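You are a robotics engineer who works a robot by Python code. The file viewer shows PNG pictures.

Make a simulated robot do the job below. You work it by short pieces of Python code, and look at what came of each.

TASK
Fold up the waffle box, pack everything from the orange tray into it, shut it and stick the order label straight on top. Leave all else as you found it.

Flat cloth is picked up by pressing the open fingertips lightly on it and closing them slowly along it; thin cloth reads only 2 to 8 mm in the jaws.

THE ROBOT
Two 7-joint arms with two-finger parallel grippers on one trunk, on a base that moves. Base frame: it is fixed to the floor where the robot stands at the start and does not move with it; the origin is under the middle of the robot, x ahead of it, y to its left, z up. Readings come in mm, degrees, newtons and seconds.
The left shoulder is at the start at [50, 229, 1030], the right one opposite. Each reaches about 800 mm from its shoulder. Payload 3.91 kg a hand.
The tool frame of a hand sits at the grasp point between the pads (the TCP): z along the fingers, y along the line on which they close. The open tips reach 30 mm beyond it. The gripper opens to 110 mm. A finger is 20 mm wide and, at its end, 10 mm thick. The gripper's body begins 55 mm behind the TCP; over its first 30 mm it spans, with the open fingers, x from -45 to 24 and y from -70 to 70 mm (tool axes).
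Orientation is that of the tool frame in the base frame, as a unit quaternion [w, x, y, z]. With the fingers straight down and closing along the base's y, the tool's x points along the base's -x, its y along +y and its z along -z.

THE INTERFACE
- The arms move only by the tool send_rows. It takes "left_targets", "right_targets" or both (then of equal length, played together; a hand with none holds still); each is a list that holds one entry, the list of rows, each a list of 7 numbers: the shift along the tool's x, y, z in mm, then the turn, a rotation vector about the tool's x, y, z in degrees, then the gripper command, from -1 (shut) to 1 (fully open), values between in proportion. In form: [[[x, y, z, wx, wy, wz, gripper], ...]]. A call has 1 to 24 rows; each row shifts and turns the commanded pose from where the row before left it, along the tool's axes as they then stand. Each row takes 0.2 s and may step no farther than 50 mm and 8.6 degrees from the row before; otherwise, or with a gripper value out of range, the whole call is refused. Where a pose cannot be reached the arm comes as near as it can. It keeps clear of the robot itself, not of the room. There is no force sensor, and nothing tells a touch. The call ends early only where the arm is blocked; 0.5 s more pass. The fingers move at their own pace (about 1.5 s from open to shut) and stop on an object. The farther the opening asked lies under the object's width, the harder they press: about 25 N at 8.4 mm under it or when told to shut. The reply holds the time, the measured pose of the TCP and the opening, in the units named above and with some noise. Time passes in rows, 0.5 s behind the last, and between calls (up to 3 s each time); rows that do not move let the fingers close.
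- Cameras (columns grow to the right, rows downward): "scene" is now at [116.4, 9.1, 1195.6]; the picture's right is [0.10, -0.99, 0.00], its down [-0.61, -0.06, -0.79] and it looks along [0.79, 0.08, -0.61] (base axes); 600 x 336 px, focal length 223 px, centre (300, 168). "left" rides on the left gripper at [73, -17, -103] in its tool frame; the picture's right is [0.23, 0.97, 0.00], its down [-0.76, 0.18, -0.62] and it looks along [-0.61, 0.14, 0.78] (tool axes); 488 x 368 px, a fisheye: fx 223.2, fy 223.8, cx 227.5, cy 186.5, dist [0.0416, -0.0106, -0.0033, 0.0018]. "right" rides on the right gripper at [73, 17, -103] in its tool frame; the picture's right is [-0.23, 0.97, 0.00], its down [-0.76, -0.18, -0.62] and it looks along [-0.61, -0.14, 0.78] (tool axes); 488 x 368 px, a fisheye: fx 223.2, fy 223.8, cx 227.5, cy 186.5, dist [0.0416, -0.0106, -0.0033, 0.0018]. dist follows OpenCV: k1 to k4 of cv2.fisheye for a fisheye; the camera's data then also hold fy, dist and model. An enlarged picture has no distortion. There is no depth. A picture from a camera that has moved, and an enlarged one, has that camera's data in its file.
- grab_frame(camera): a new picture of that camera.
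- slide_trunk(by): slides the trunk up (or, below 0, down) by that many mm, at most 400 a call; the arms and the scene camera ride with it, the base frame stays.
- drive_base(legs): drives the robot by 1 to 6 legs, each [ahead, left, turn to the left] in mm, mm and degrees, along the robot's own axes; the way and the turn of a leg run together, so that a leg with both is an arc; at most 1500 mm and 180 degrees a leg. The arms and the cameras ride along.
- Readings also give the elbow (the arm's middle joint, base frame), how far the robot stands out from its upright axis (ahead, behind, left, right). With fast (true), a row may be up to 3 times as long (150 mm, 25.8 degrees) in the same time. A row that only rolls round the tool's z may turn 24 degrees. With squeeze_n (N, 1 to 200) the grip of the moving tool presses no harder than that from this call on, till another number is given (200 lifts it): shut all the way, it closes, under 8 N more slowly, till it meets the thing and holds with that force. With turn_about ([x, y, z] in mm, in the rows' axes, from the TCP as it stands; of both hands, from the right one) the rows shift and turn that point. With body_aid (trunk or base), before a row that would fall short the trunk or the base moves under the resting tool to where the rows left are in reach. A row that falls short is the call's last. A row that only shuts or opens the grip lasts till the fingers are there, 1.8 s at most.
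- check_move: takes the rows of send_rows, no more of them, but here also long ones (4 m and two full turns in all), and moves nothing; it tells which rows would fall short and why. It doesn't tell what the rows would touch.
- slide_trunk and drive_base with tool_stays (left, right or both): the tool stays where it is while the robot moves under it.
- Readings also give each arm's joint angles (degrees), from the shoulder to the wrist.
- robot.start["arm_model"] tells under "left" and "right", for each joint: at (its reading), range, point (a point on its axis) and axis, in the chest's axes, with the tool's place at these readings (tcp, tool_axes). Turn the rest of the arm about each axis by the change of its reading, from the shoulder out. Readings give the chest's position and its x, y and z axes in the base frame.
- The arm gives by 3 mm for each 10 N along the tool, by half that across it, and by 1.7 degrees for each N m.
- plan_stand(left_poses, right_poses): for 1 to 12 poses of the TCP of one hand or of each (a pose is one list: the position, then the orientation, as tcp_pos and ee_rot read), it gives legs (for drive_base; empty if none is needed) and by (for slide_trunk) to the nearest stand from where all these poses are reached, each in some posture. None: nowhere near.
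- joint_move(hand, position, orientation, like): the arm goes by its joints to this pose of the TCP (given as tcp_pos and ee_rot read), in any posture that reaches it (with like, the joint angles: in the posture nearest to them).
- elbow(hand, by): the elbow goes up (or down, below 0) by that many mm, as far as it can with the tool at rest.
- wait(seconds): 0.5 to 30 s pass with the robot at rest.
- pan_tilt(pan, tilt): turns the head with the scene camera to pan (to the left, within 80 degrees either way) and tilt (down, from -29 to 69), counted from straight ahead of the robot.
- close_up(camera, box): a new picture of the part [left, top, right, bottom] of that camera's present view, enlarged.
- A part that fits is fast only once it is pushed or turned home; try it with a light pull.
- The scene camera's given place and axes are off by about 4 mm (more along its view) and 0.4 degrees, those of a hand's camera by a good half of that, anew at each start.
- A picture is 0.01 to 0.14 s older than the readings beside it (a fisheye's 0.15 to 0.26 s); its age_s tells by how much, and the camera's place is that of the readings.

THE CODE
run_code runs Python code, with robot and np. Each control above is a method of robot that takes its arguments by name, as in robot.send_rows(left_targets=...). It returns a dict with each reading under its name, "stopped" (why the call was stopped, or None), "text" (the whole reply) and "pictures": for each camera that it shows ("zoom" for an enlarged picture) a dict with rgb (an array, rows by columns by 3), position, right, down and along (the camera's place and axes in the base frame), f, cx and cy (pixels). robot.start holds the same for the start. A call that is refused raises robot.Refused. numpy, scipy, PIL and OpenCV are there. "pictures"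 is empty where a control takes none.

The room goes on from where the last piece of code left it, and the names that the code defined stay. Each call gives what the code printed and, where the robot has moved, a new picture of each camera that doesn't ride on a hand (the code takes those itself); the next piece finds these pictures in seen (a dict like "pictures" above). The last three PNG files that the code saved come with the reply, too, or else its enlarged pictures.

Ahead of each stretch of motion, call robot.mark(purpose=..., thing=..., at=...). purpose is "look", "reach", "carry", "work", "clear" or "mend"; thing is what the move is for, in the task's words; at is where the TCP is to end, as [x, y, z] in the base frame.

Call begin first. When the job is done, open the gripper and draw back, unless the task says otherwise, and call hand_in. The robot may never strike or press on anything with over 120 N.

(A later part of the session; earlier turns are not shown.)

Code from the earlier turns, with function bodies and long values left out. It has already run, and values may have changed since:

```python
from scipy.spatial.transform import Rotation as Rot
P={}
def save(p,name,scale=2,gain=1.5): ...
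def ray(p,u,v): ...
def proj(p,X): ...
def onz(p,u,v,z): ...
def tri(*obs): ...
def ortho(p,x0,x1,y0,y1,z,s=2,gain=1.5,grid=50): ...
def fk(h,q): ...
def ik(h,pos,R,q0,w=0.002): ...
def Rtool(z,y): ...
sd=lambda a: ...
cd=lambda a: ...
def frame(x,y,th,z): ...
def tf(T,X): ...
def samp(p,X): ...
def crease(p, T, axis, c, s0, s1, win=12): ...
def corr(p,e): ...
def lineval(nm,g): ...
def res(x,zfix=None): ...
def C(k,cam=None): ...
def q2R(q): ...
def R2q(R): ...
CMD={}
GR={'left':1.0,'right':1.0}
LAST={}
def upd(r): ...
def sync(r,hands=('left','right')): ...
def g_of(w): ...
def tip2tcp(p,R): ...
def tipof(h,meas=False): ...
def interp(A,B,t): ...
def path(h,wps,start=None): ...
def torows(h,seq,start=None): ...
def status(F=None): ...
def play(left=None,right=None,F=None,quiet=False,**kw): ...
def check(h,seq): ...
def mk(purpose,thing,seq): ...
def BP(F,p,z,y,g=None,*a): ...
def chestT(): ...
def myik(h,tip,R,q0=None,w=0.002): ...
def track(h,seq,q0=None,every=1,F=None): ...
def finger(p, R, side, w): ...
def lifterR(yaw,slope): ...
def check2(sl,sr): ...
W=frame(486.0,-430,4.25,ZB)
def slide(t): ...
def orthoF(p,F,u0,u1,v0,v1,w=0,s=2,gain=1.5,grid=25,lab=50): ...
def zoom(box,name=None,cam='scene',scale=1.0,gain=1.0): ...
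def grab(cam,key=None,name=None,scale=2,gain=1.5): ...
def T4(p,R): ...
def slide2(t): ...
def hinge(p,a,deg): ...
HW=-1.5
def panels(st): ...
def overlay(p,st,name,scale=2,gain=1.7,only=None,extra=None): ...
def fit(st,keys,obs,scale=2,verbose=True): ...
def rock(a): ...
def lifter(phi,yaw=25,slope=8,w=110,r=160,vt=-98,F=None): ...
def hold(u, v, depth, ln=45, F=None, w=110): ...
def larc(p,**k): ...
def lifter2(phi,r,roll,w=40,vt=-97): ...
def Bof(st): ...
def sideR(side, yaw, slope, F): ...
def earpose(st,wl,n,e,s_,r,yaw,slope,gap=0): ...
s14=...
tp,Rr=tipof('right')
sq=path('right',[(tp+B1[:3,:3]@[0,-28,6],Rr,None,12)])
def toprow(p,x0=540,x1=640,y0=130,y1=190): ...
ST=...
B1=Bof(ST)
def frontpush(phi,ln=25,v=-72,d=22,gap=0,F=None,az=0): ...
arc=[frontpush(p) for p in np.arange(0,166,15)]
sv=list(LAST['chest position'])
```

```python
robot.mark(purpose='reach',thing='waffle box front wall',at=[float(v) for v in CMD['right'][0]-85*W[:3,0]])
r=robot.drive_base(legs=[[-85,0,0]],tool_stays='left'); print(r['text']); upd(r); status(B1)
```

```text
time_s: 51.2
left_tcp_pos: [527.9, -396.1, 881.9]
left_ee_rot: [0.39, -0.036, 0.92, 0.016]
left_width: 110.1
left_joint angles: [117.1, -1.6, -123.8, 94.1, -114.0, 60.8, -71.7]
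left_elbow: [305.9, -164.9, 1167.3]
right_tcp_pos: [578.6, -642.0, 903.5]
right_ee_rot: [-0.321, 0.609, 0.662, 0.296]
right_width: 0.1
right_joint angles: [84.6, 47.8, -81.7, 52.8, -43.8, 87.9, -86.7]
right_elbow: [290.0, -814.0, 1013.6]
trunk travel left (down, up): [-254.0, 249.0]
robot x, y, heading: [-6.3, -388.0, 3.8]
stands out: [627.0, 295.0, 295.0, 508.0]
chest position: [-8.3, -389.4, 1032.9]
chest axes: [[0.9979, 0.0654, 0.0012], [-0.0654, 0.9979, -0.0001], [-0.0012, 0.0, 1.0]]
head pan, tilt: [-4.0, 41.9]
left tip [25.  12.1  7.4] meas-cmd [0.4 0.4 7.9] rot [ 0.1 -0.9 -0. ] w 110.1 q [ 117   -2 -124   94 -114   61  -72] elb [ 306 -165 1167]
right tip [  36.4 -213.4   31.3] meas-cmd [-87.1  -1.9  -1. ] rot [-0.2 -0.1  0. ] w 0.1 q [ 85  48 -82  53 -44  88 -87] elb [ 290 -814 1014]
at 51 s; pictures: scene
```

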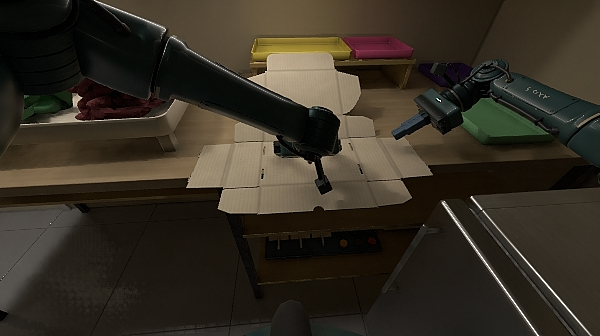

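```python
sync(r)
sl=path('left',[(*hold(20,20,-22,40,w=100),8),(*hold(48,55,-22,10,w=80),5,2.5),(*hold(48,55,-10,10,w=80),4)])
f0=frontpush(0,gap=4)
sr=path('right',[(tf(B1,[-90,-170,60]),B1[:3,:3]@Rtool([0.3,0.3,-0.9],[0.65,0.75,0]),-1,25),(tf(B1,[-182,-85,25]),f0[1],-1,20),(tf(B1,[-176,-72,-26]),f0[1],-1,17),(f0[0]-[0,0,4],f0[1],-1,9)])
arc=[frontpush(p) for p in np.r_[4,9,np.arange(16,166,8.2)]]
print(len(sl),len(sr))
if check2(sl,sr+arc):
    mk('reach','waffle box front wall',sr); play(sl,sr,F=B1)
    P['z17']=zoom([170,30,450,230],'a.png',scale=2,gain=1.7); grab('right','r17','b.png',gain=1); overlay('z17',ST,'c.png')
```

```text
18 23
every row is in reach
left tip [58.  54.1  9.4] meas-cmd [ 0.2 -0.9 -2.3] rot [ 0.   0.1 -0.1] w 80.1 q [ 106    2 -111   58  -73   76 -127] elb [ 329 -143 1113]
right tip [-155.8  -71.3  -32. ] meas-cmd [1.6 0.7 0.9] rot [ 0.2  0.  -0.1] w 0.1 q [  95   43  -98  138 -116   87  -83] elb [ 309 -797 1049]
at 57 s; pictures: scene, a.png, b.png, c.png
```

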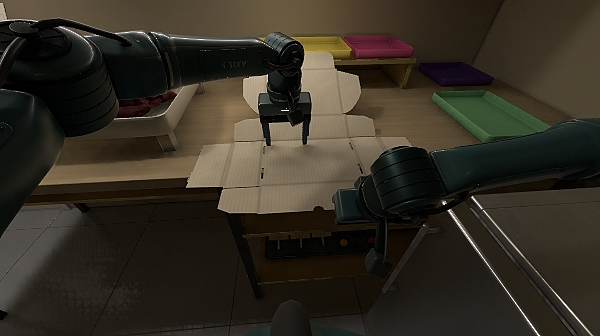

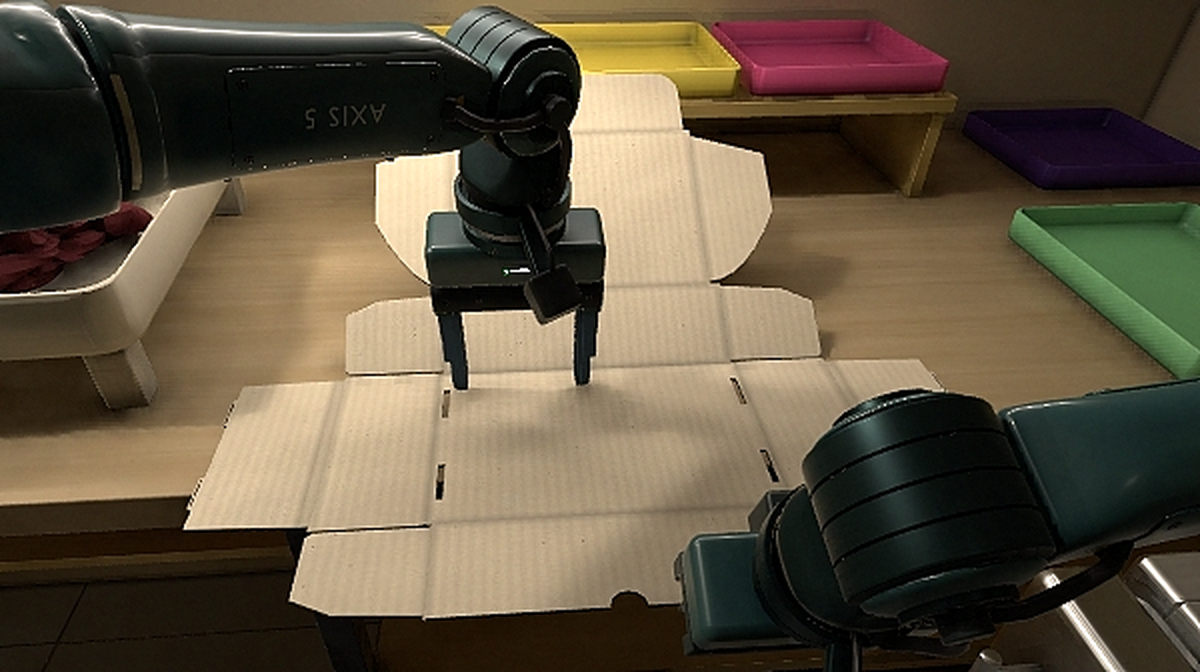

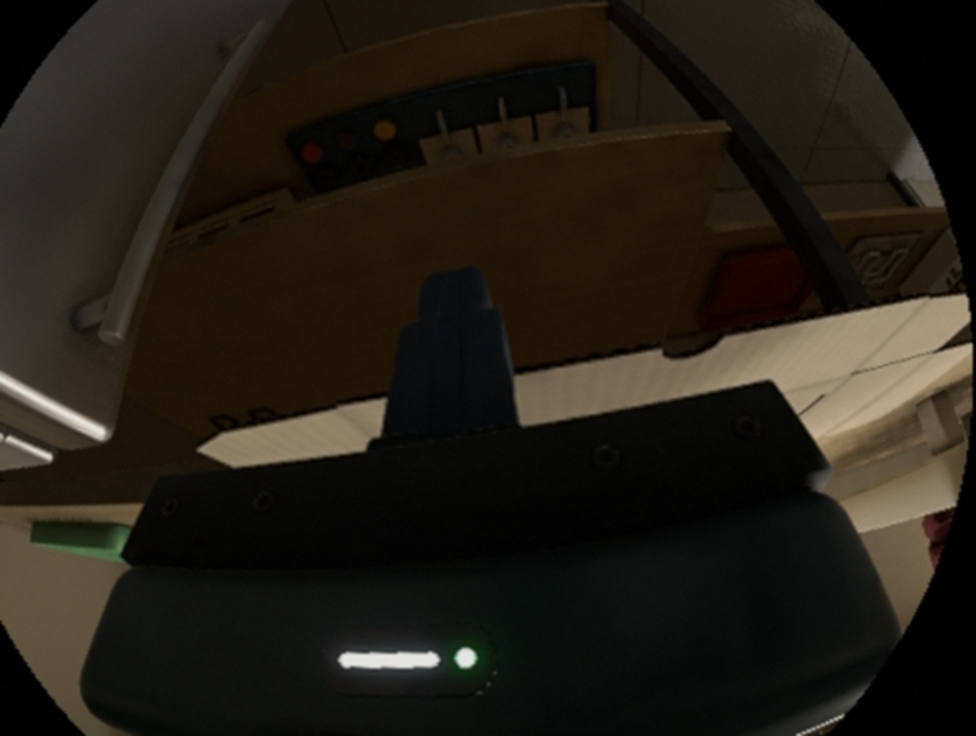

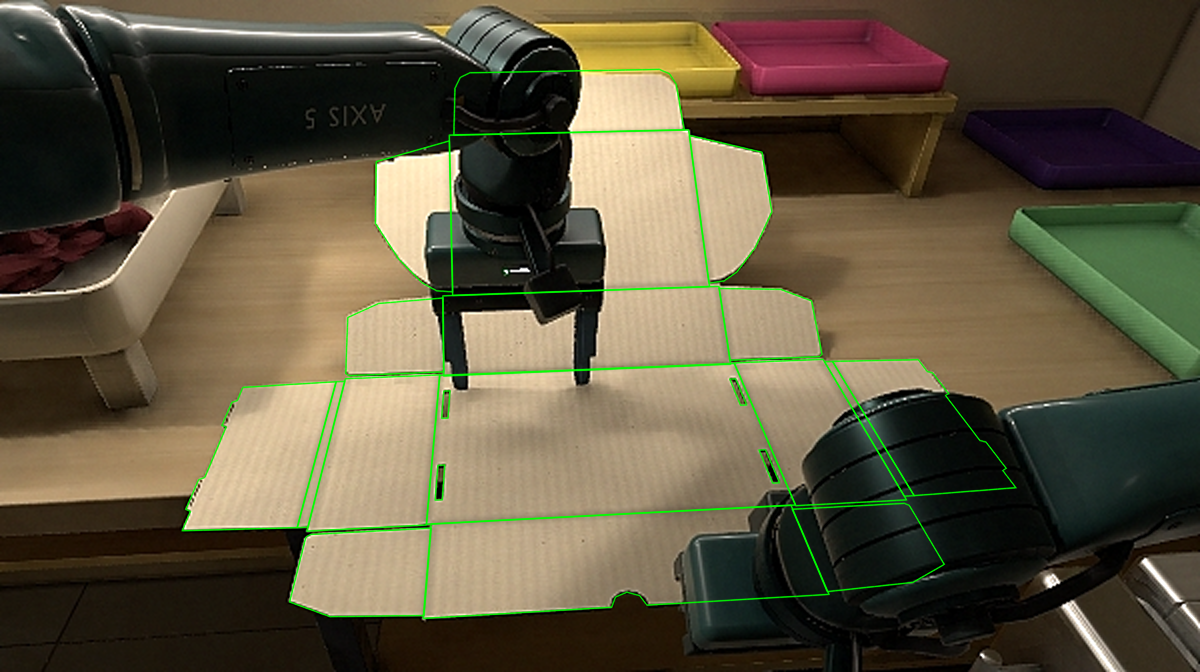

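```python
sl=path('left',[(*hold(48,55,4.5,10,w=80),5)])
arc=[frontpush(p) for p in np.r_[4,9,np.arange(16,124,8.2)]]
sr=[(*tipof('right'),-1.0)]*3+arc
mk('work','waffle box front wall',sr); play(sl,sr,F=B1)
P['z18']=zoom([170,30,450,230],'a.png',scale=2,gain=1.7); grab('left','l18','b.png',gain=1)
```

```text
left tip [64.  53.3  6.2] meas-cmd [ 6.2 -1.7  9. ] rot [-1.  -1.5  1.2] w 79.6 q [ 105    2 -111   58  -75   74 -126] elb [ 326 -142 1107]
right tip [-69.8 -73.7  36.9] meas-cmd [-5.4 -1.7 -0.8] rot [-0.2  1.1 -0.2] w 0.1 q [ 101   41  -91  119 -104   86 -102] elb [ 310 -786 1077]
at 61 s; pictures: scene, a.png, b.png
```

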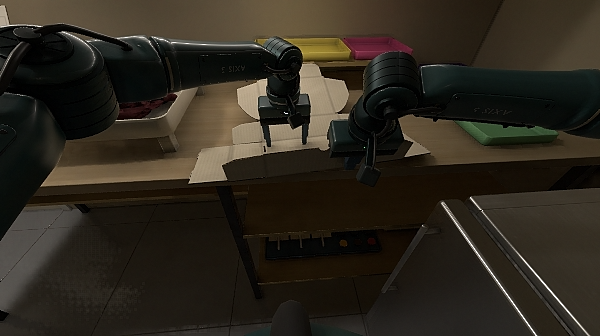

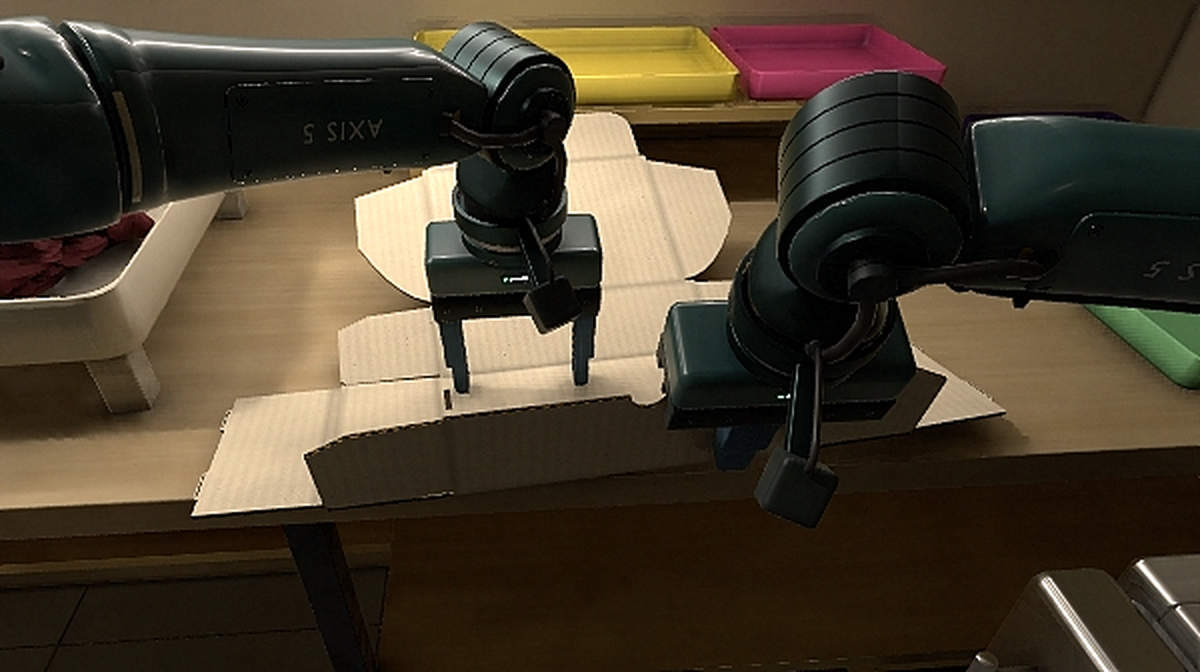

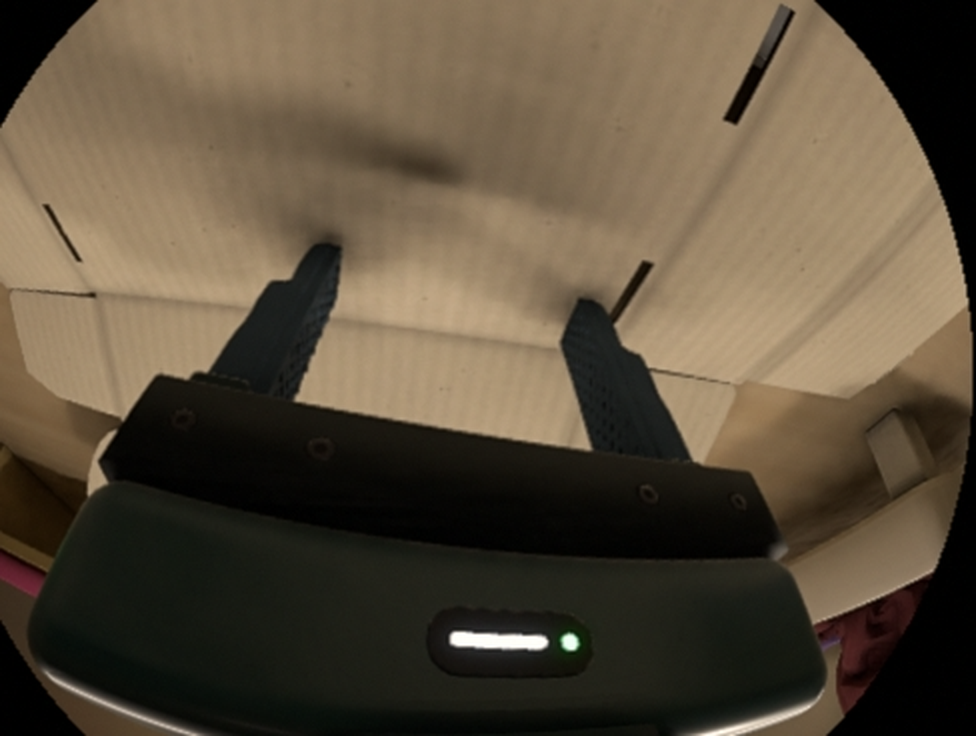

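```python
def panels_base(st):
    g=lambda k:st.get(k,0.0)
    return W@frame(g('u'),g('v'),g('th'),g('w'))@hinge([0,0,0],[0,-1,0],g('pitch'))@hinge([0,0,0],[1,0,0],g('roll'))
_p=panels
def panels(st):
    if st.get('pitch') or st.get('roll'):
        s2=dict(st,W=panels_base(st),u=0,v=0,th=0,w=0,tilt=0); return _p(s2)
    return _p(st)
obs=[('z18','iL',(-76,269),(192,514)),('z18','iL',(76,269),(236,398)),('z18','iR',(-76,-269),(1005,412)),('z18','eFL',(-137,191.5,-3),(305,456)),('z18','eFL',(-149,167,-3),(345,437)),('z18','eBL',(137,191.5),(338,331)),('z18','fL',(287,170.5),(354,199)),('z18','fR',(287,-170.5),(715,170)),('z18','lid',(313,-107),(641,155)),('z18','eFR',(-137,-191.5,-3),(947,376)),('z18','F',(-154,10,-3),(629,397)),
('l18','base',(83,-116),(95,295)),('l18','base',(83,116),(652,370)),('l18','base',(26,111.7),(647,262)),('l18','base',(-26,111.7),(731,122)),('l18','base',(-60,111.7),(787,8)),('l18','base',(26,-111.7),(47,206)),('l18','base',(60,-111.7),(79,261)),('l18','iL',(76,269),(845,399))]
s18=fit(dict(ST,F=90,pitch=0.1,roll=0.1),['u','v','th','w','pitch','roll','F','B','lid','oL','oR'],obs)
overlay('z18',s18,'a.png'); grab('right','r18',gain=1); overlay('r18',s18,'b.png',gain=1.5)
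P['z18b']=zoom([280,120,440,200],'c.png',scale=2,gain=2.5)
print(tf(np.linalg.inv(Bof(s18)),tipof('right',True)[0]),tf(np.linalg.inv(Bof(s18)),tipof('left',True)[0]))
```

```text
{'u': 56.6, 'v': 14.5, 'th': 6.6, 'w': 14.3, 'pitch': -8.3, 'roll': 0.1, 'F': 70.7, 'B': 27.5, 'lid': 2.8, 'oL': 0.9, 'oR': 1.1} res [ 3.5  2.2  0.8  2.1  1.2  1.3  2.3  2.6  2.5  2.3  0.5  2.3 20.1  3.3  1.7  2.1  1.3  2.4  4.9]
[-95.56 -58.83   8.97] [55.26 51.41 -0.21]
at 61 s; pictures: a.png, b.png, c.png
```

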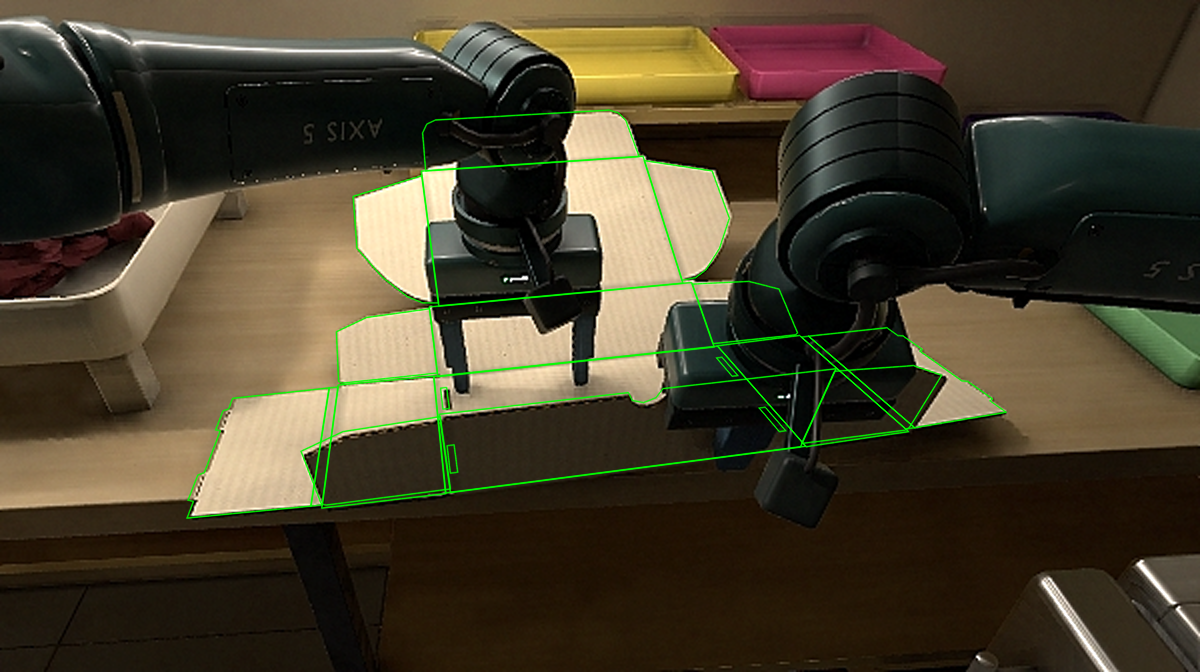

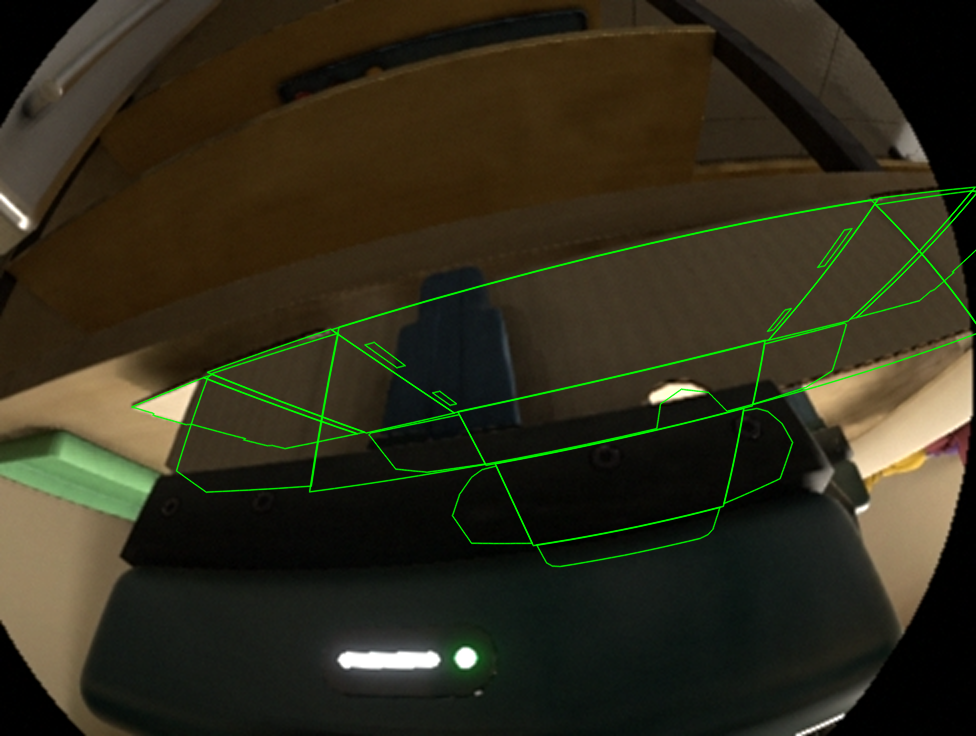

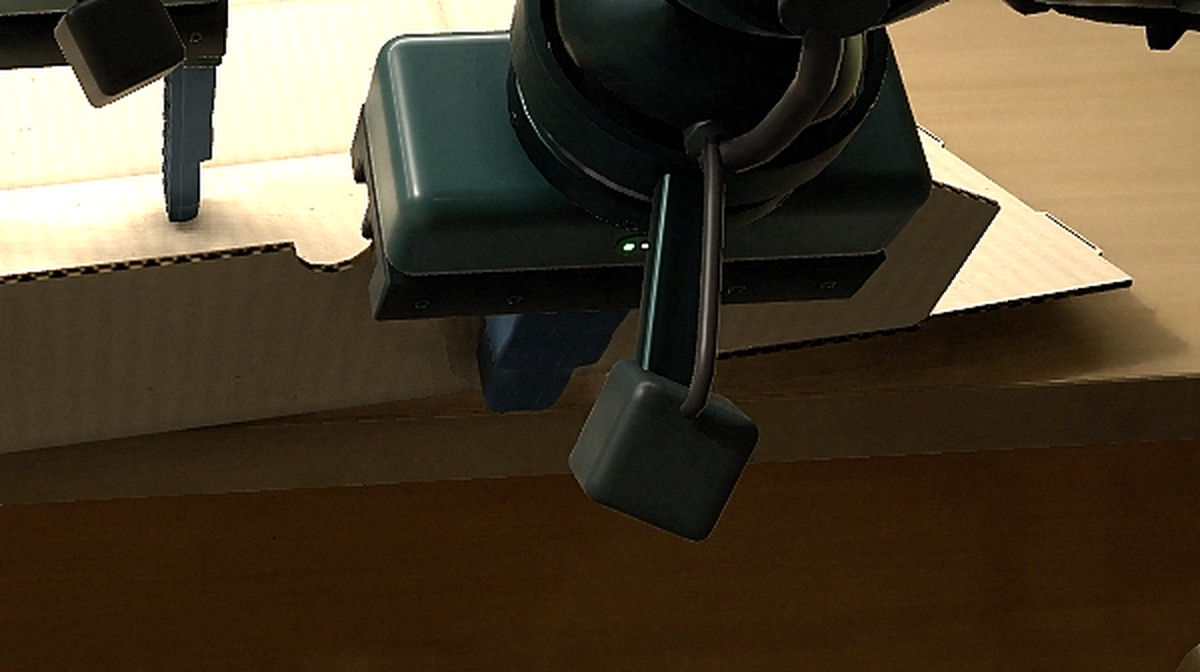

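```python
tp,Rr=tipof('right')
sq=path('right',[(tp+B1[:3,:3]@[-22,0,-10],Rr,None,6),(tp+B1[:3,:3]@[-52,0,-12],Rr,None,10)])
mk('mend','waffle box front wall',sq); play(right=sq,F=B1)
P['z19']=zoom([170,30,450,230],'a.png',scale=2,gain=1.7); grab('left','l19','b.png',gain=1); grab('right','r19','c.png',gain=1.5)
```

```text
left tip [61.2 55.1  1.5] meas-cmd [3.3 0.1 4.3] rot [ 0.1 -0.7  0.1] w 79.7 q [ 105    2 -111   58  -75   75 -127] elb [ 328 -144 1107]
right tip [-116.1  -70.1   28.1] meas-cmd [0.4 1.9 2.4] rot [ 0.3  0.  -0.1] w 0.1 q [ 100   43  -91  130 -106   88  -93] elb [ 304 -793 1076]
at 63 s; pictures: scene, a.png, b.png, c.png
```

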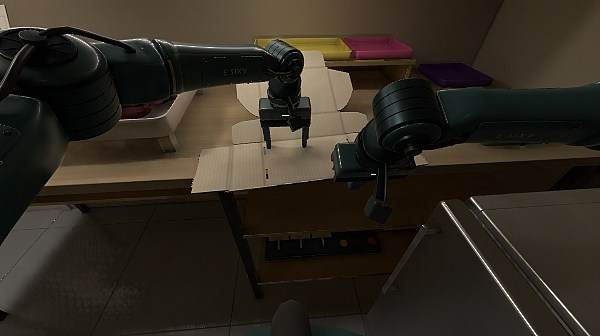

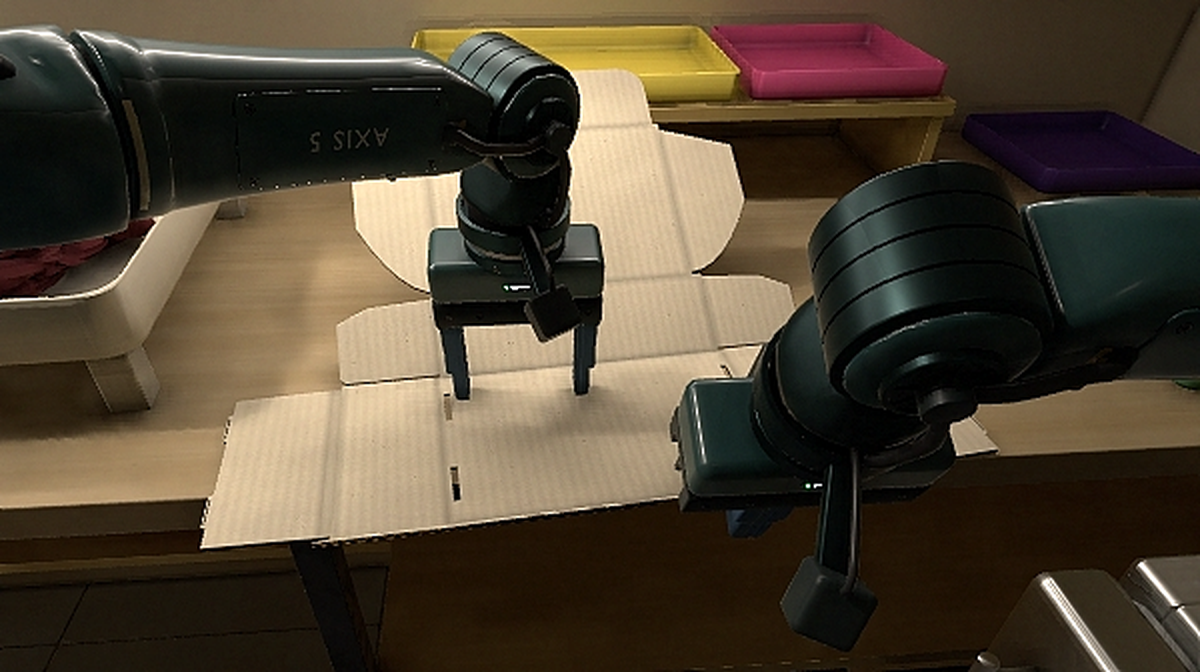

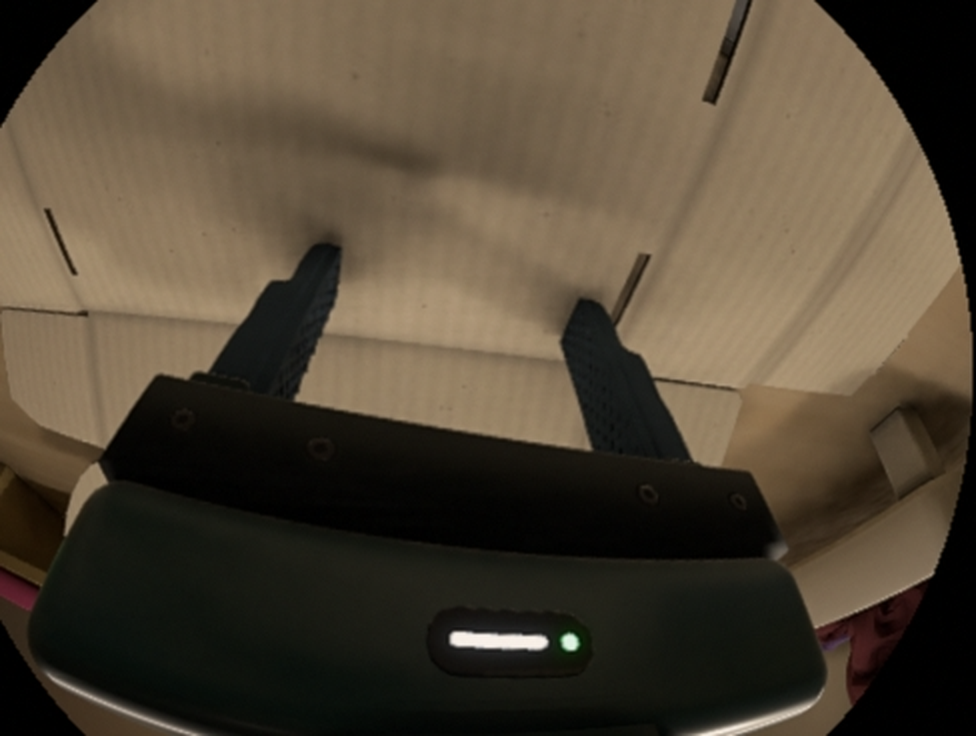

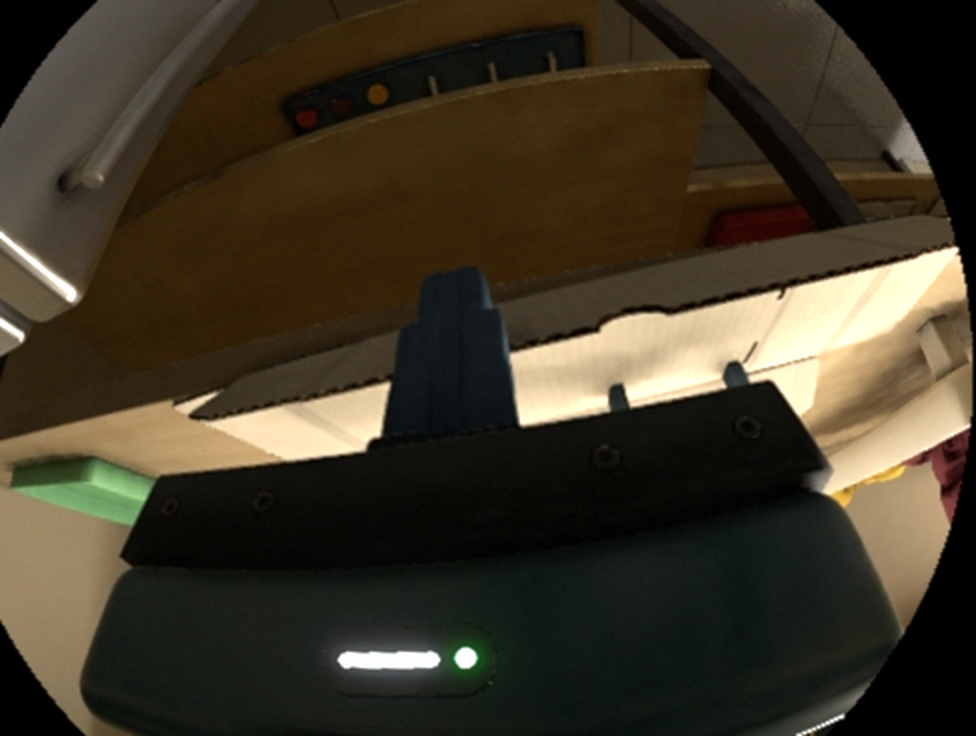

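```python
obs=[('z19','iL',(-76,269),(201,547)),('z19','iL',(76,269),(237,401)),('z19','iR',(-76,-269),(998,451)),('z19','eBL',(137,191.5),(336,324)),('z19','fR',(287,-170.5),(731,144)),('z19','lid',(313,-107),(654,123)),('z19','lid',(157,-107),(692,273)),('z19','base',(83,-116),(719,346)),
('l19','base',(83,-116),(87,313)),('l19','base',(26,111.7),(646,255)),('l19','base',(-26,111.7),(709,101)),('l19','base',(26,-111.7),(48,209)),('l19','base',(60,-111.7),(75,274)),('r19','F',(-154,-10,-1.5),(599,328)),('r19','F',(-154,10,-1.5),(667,311)),('r19','eFR',(-137,-191.5,-1.5),(192,416)),('r19','iR',(-76,-269),(174,404))]
ST=fit(dict(ST,F=45),['u','v','th','F','B','lid'],obs)
overlay('z19',ST,'a.png'); overlay('r19',ST,'b.png',gain=1.5)
B1=Bof(ST); tp,Rr=tipof('right',True); Bi=np.linalg.inv(B1)
print(tf(Bi,tp),tf(Bi,tipof('left',True)[0]))
e=tf(panels(ST)[0]['F'],[[-154,-45,-3],[-154,-65,-3]]); print('edge in tool axes from tip',(e-tp)@Rr)
```

```text
{'u': 53.8, 'v': 13.5, 'th': 5.7, 'F': 44.0, 'B': 32.6, 'lid': -1.4} res [2.1 1.6 0.8 1.4 1.  4.  0.7 3.  1.2 0.7 1.2 0.4 1.  2.1 0.1 0.9 3. ]
[-135.12  -51.26   28.1 ] [54.12 55.07  1.52]
edge in tool axes from tip [[ -8.14   6.38 -17.96]
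 [-10.08 -13.51 -17.17]]
at 63 s; pictures: a.png, b.png
```

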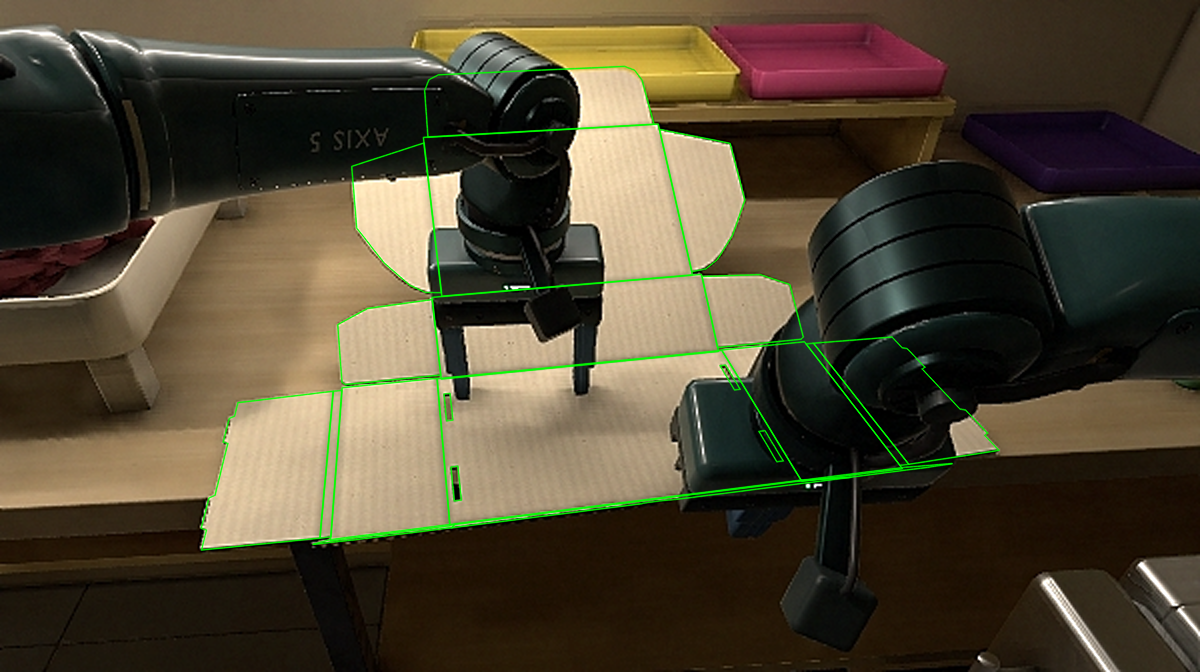

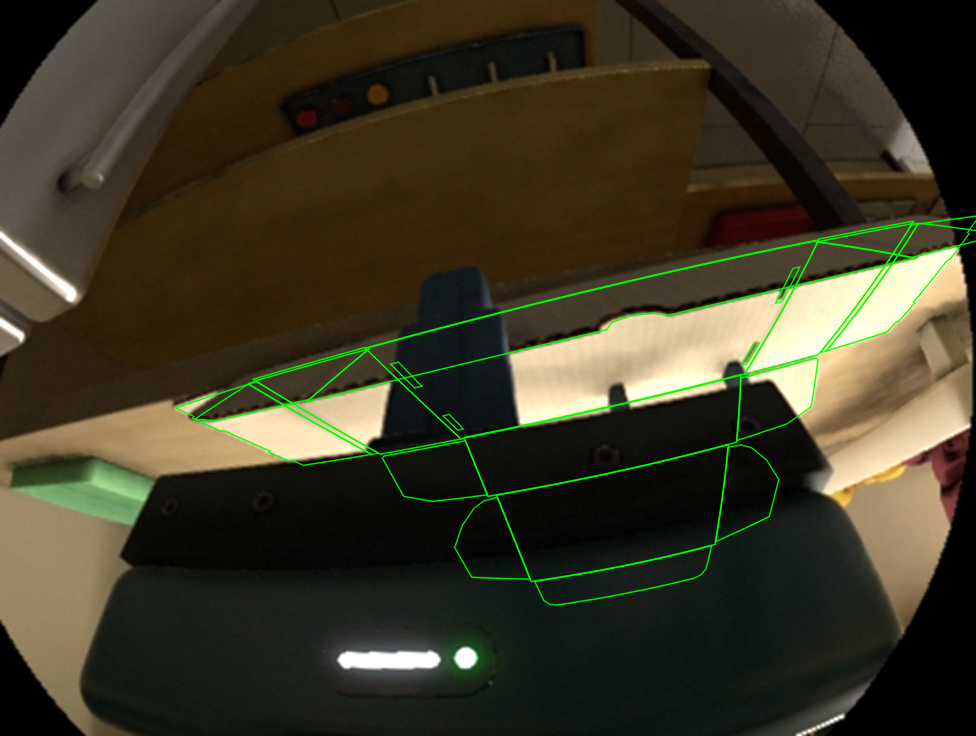

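```python
sl=path('left',[(*hold(46,55,-10,8,w=80),7),(*hold(8,55,-10,0,w=80),10,3),(*hold(8,55,5.5,0,w=80),5)])
arc=[frontpush(p,v=np.interp(p,[44,90],[-55,-80]),d=np.interp(p,[44,80],[18,13])) for p in np.arange(50,131,8)]
arc2=[frontpush(p,v=-80,d=13) for p in np.arange(136,161,6)]
sr=[(*tipof('right'),-1.0)]*len(sl)+arc
if check2(sl,sr+arc2):
    mk('mend','waffle box base (hold down)',sl); play(left=sl,F=B1)
    mk('work','waffle box front wall',arc); play(right=arc,F=B1)
    P['z20']=zoom([170,30,450,230],'a.png',scale=2,gain=1.7); grab('left','l20','b.png',gain=1); grab('right','r20'); overlay('r20',dict(ST,F=130),'c.png',gain=1.5)
```

```text
every row is in reach
left tip [19.6 52.9 -0.4] meas-cmd [ 1.6 -2.1  5.1] rot [-0.  -0.1  0. ] w 79.9 q [ 103    1 -109   54  -68   83 -123] elb [ 331 -152 1101]
right tip [-135.3  -51.4   27.7] meas-cmd [0.3 1.7 2. ] rot [ 0.2  0.  -0.1] w 0.1 q [ 100   43  -91  130 -106   88  -93] elb [ 304 -793 1076]
left tip [19.2 52.8 -1. ] meas-cmd [ 1.2 -2.2  4.5] rot [-0.  -0.2  0.5] w 79.6 q [ 104    0 -110   54  -67   82 -123] elb [ 328 -156 1100]
right tip [-53.4 -79.7  45.2] meas-cmd [-0.1  0.3  4.3] rot [ 0.1 -0.1  0.2] w 0.1 q [ 101   44  -91  113 -103   81 -116] elb [ 301 -799 1079]
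at 68 s; pictures: scene, a.png, b.png, c.png
```

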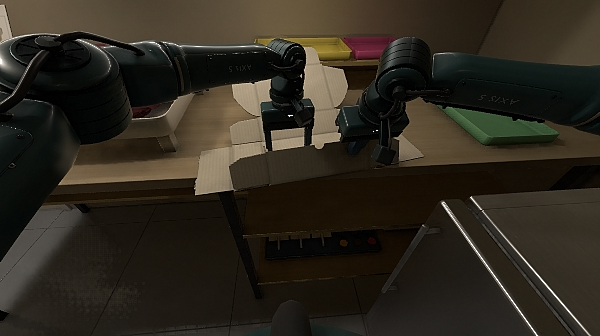

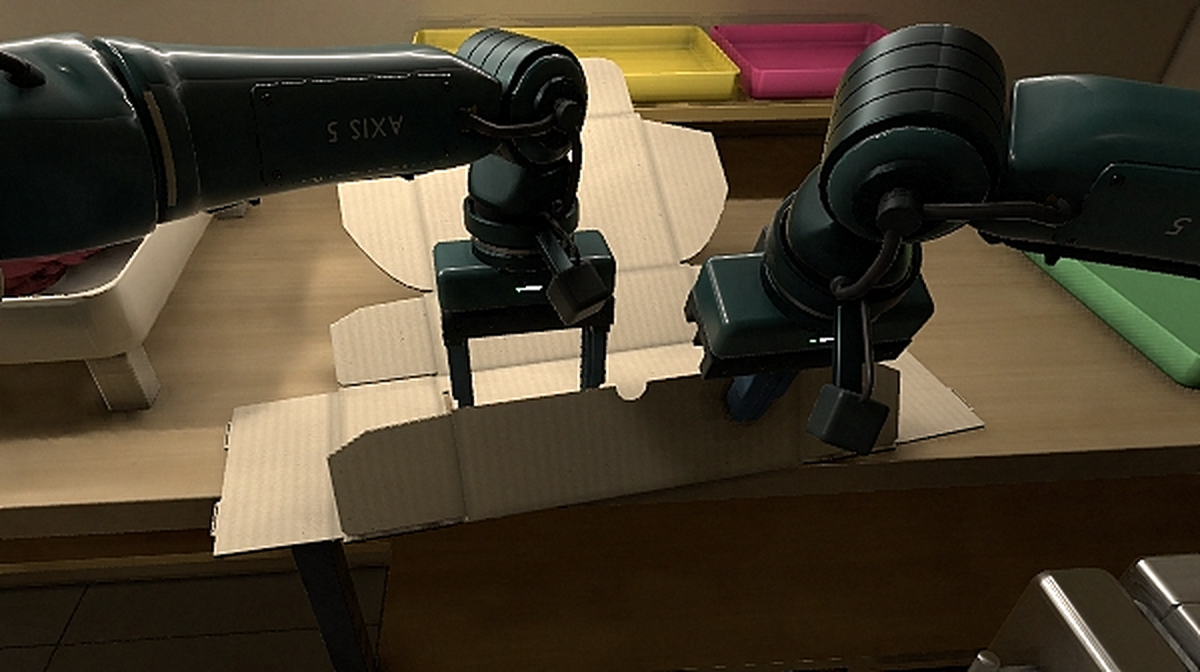

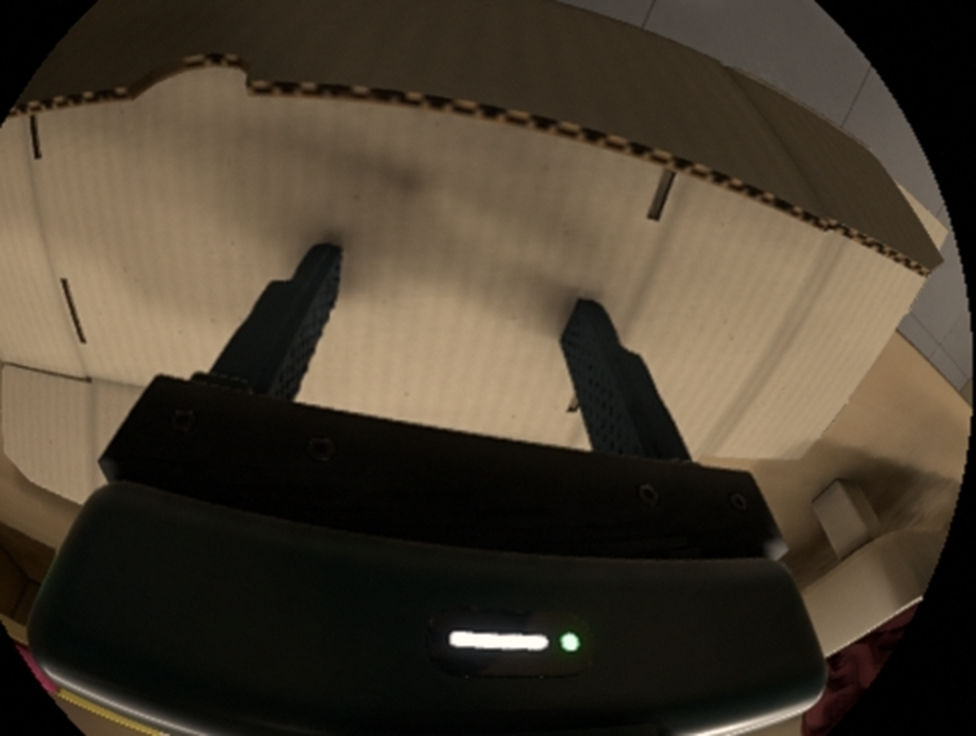

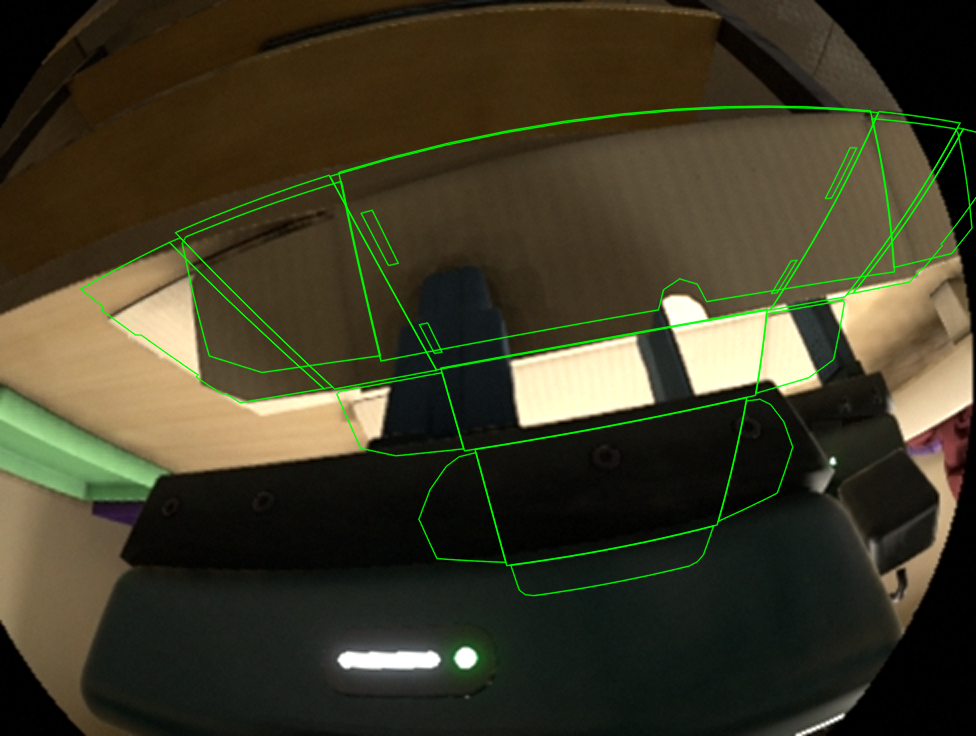

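```python
obs=[('z20','iL',(-76,269),(215,554)),('z20','iL',(76,269),(234,408)),('z20','iR',(-76,-269),(984,426)),('z20','eBL',(137,191.5),(330,325)),('z20','fR',(287,-170.5),(711,132)),('z20','lid',(313,-107),(636,113)),('z20','lid',(157,-107),(680,262)),('z20','eFL',(-137,191.5,-1.5),(328,457)),('z20','F',(-154,10,-1.5),(615,386)),('z20','F',(-154,-10,-1.5),(646,382)),
('l20','base',(83,-116),(90,379)),('l20','base',(-26,111.7),(653,218)),('l20','base',(26,-111.7),(65,280)),('l20','base',(60,-111.7),(83,342)),('l20','F',(-154,10,-1.5),(248,86)),('l20','F',(-154,-10,-1.5),(132,94)),('r20','iR',(-76,-269),(110,319))]
ST=fit(dict(ST,F=110,pitch=0.1,roll=0.1),['u','v','th','w','pitch','roll','F','B','lid'],obs)
overlay('z20',ST,'a.png'); overlay('r20',ST,'b.png',gain=1.5)
Bi=np.linalg.inv(Bof(ST)); print(tf(Bi,tipof('right',True)[0]),tf(Bi,tipof('left',True)[0]))
```

```text
{'u': 63.7, 'v': 11.8, 'th': 9.5, 'w': 0.1, 'pitch': 0.0, 'roll': 0.1, 'F': 113.9, 'B': 34.8, 'lid': -2.2} res [1.6 0.3 1.  0.1 0.9 2.7 0.7 0.3 1.4 0.7 1.4 0.8 0.7 1.1 0.6 1.2 0.7]
[-68.08 -72.63  45.25] [13.16 54.76 -1.2 ]
at 68 s; pictures: a.png, b.png
```

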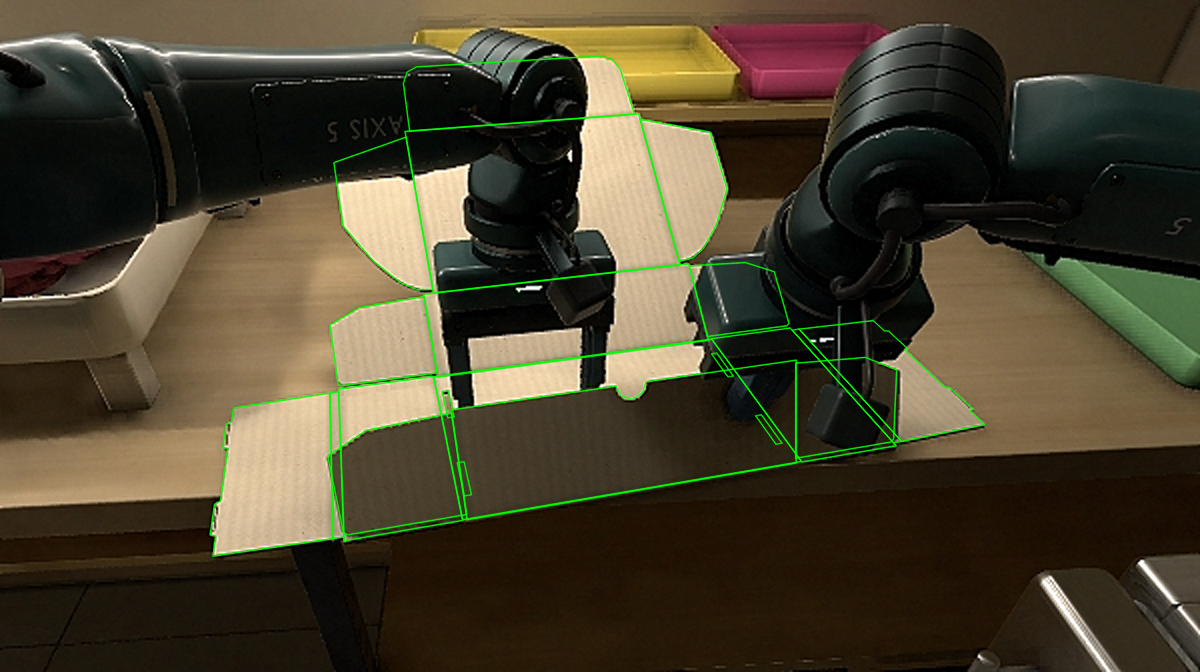

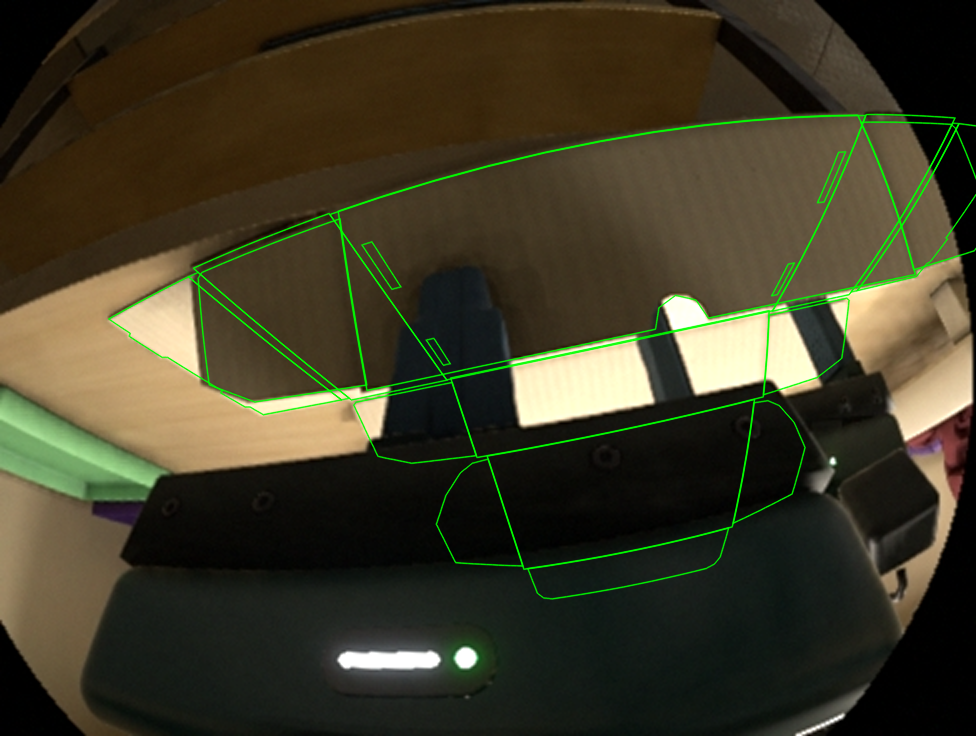

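```python
for k in('w','pitch','roll'): ST[k]=0
B1=Bof(ST)
tp,Rr=tipof('left'); sl=[(tp-[0,0,2.5],Rr,GR['left']),(tp-[0,0,5],Rr,GR['left'])]
def fp2(p,**k): 
    a=frontpush(p,v=-76,d=13,**k); return (a[0]-[0,0,2],a[1],a[2])
arc=[fp2(p) for p in np.arange(118,147,7)]
mk('work','waffle box front wall',[fp2(164)]); play(sl,[(*tipof('right'),-1.0)]+arc,F=B1)
grab('left','l21','a.png',gain=1)
d=tipof('right',True)[0]-tipof('right')[0]
if np.linalg.norm(d)<6.5:
    play(right=[fp2(p) for p in (152,157)],F=B1); d=tipof('right',True)[0]-tipof('right')[0]
    if np.linalg.norm(d)<6.5: play(right=[fp2(p) for p in (161,165)],F=B1)
P['z22']=zoom([170,30,450,230],'b.png',scale=2,gain=1.7); grab('left','l22','c.png',gain=1)
```

```text
left tip [13.2 54.8 -1. ] meas-cmd [ 1.1 -2.2  9.5] rot [-0.2 -0.7  0.6] w 79.6 q [ 104    0 -110   54  -67   82 -123] elb [ 328 -156 1100]
right tip [-45.8 -75.1  33.3] meas-cmd [-3.9  0.9  6.5] rot [ 0.2 -0.2  0.2] w 0.1 q [  99   42  -92  108 -103   78 -123] elb [ 307 -791 1069]
at 70 s; pictures: scene, a.png, b.png, c.png
```

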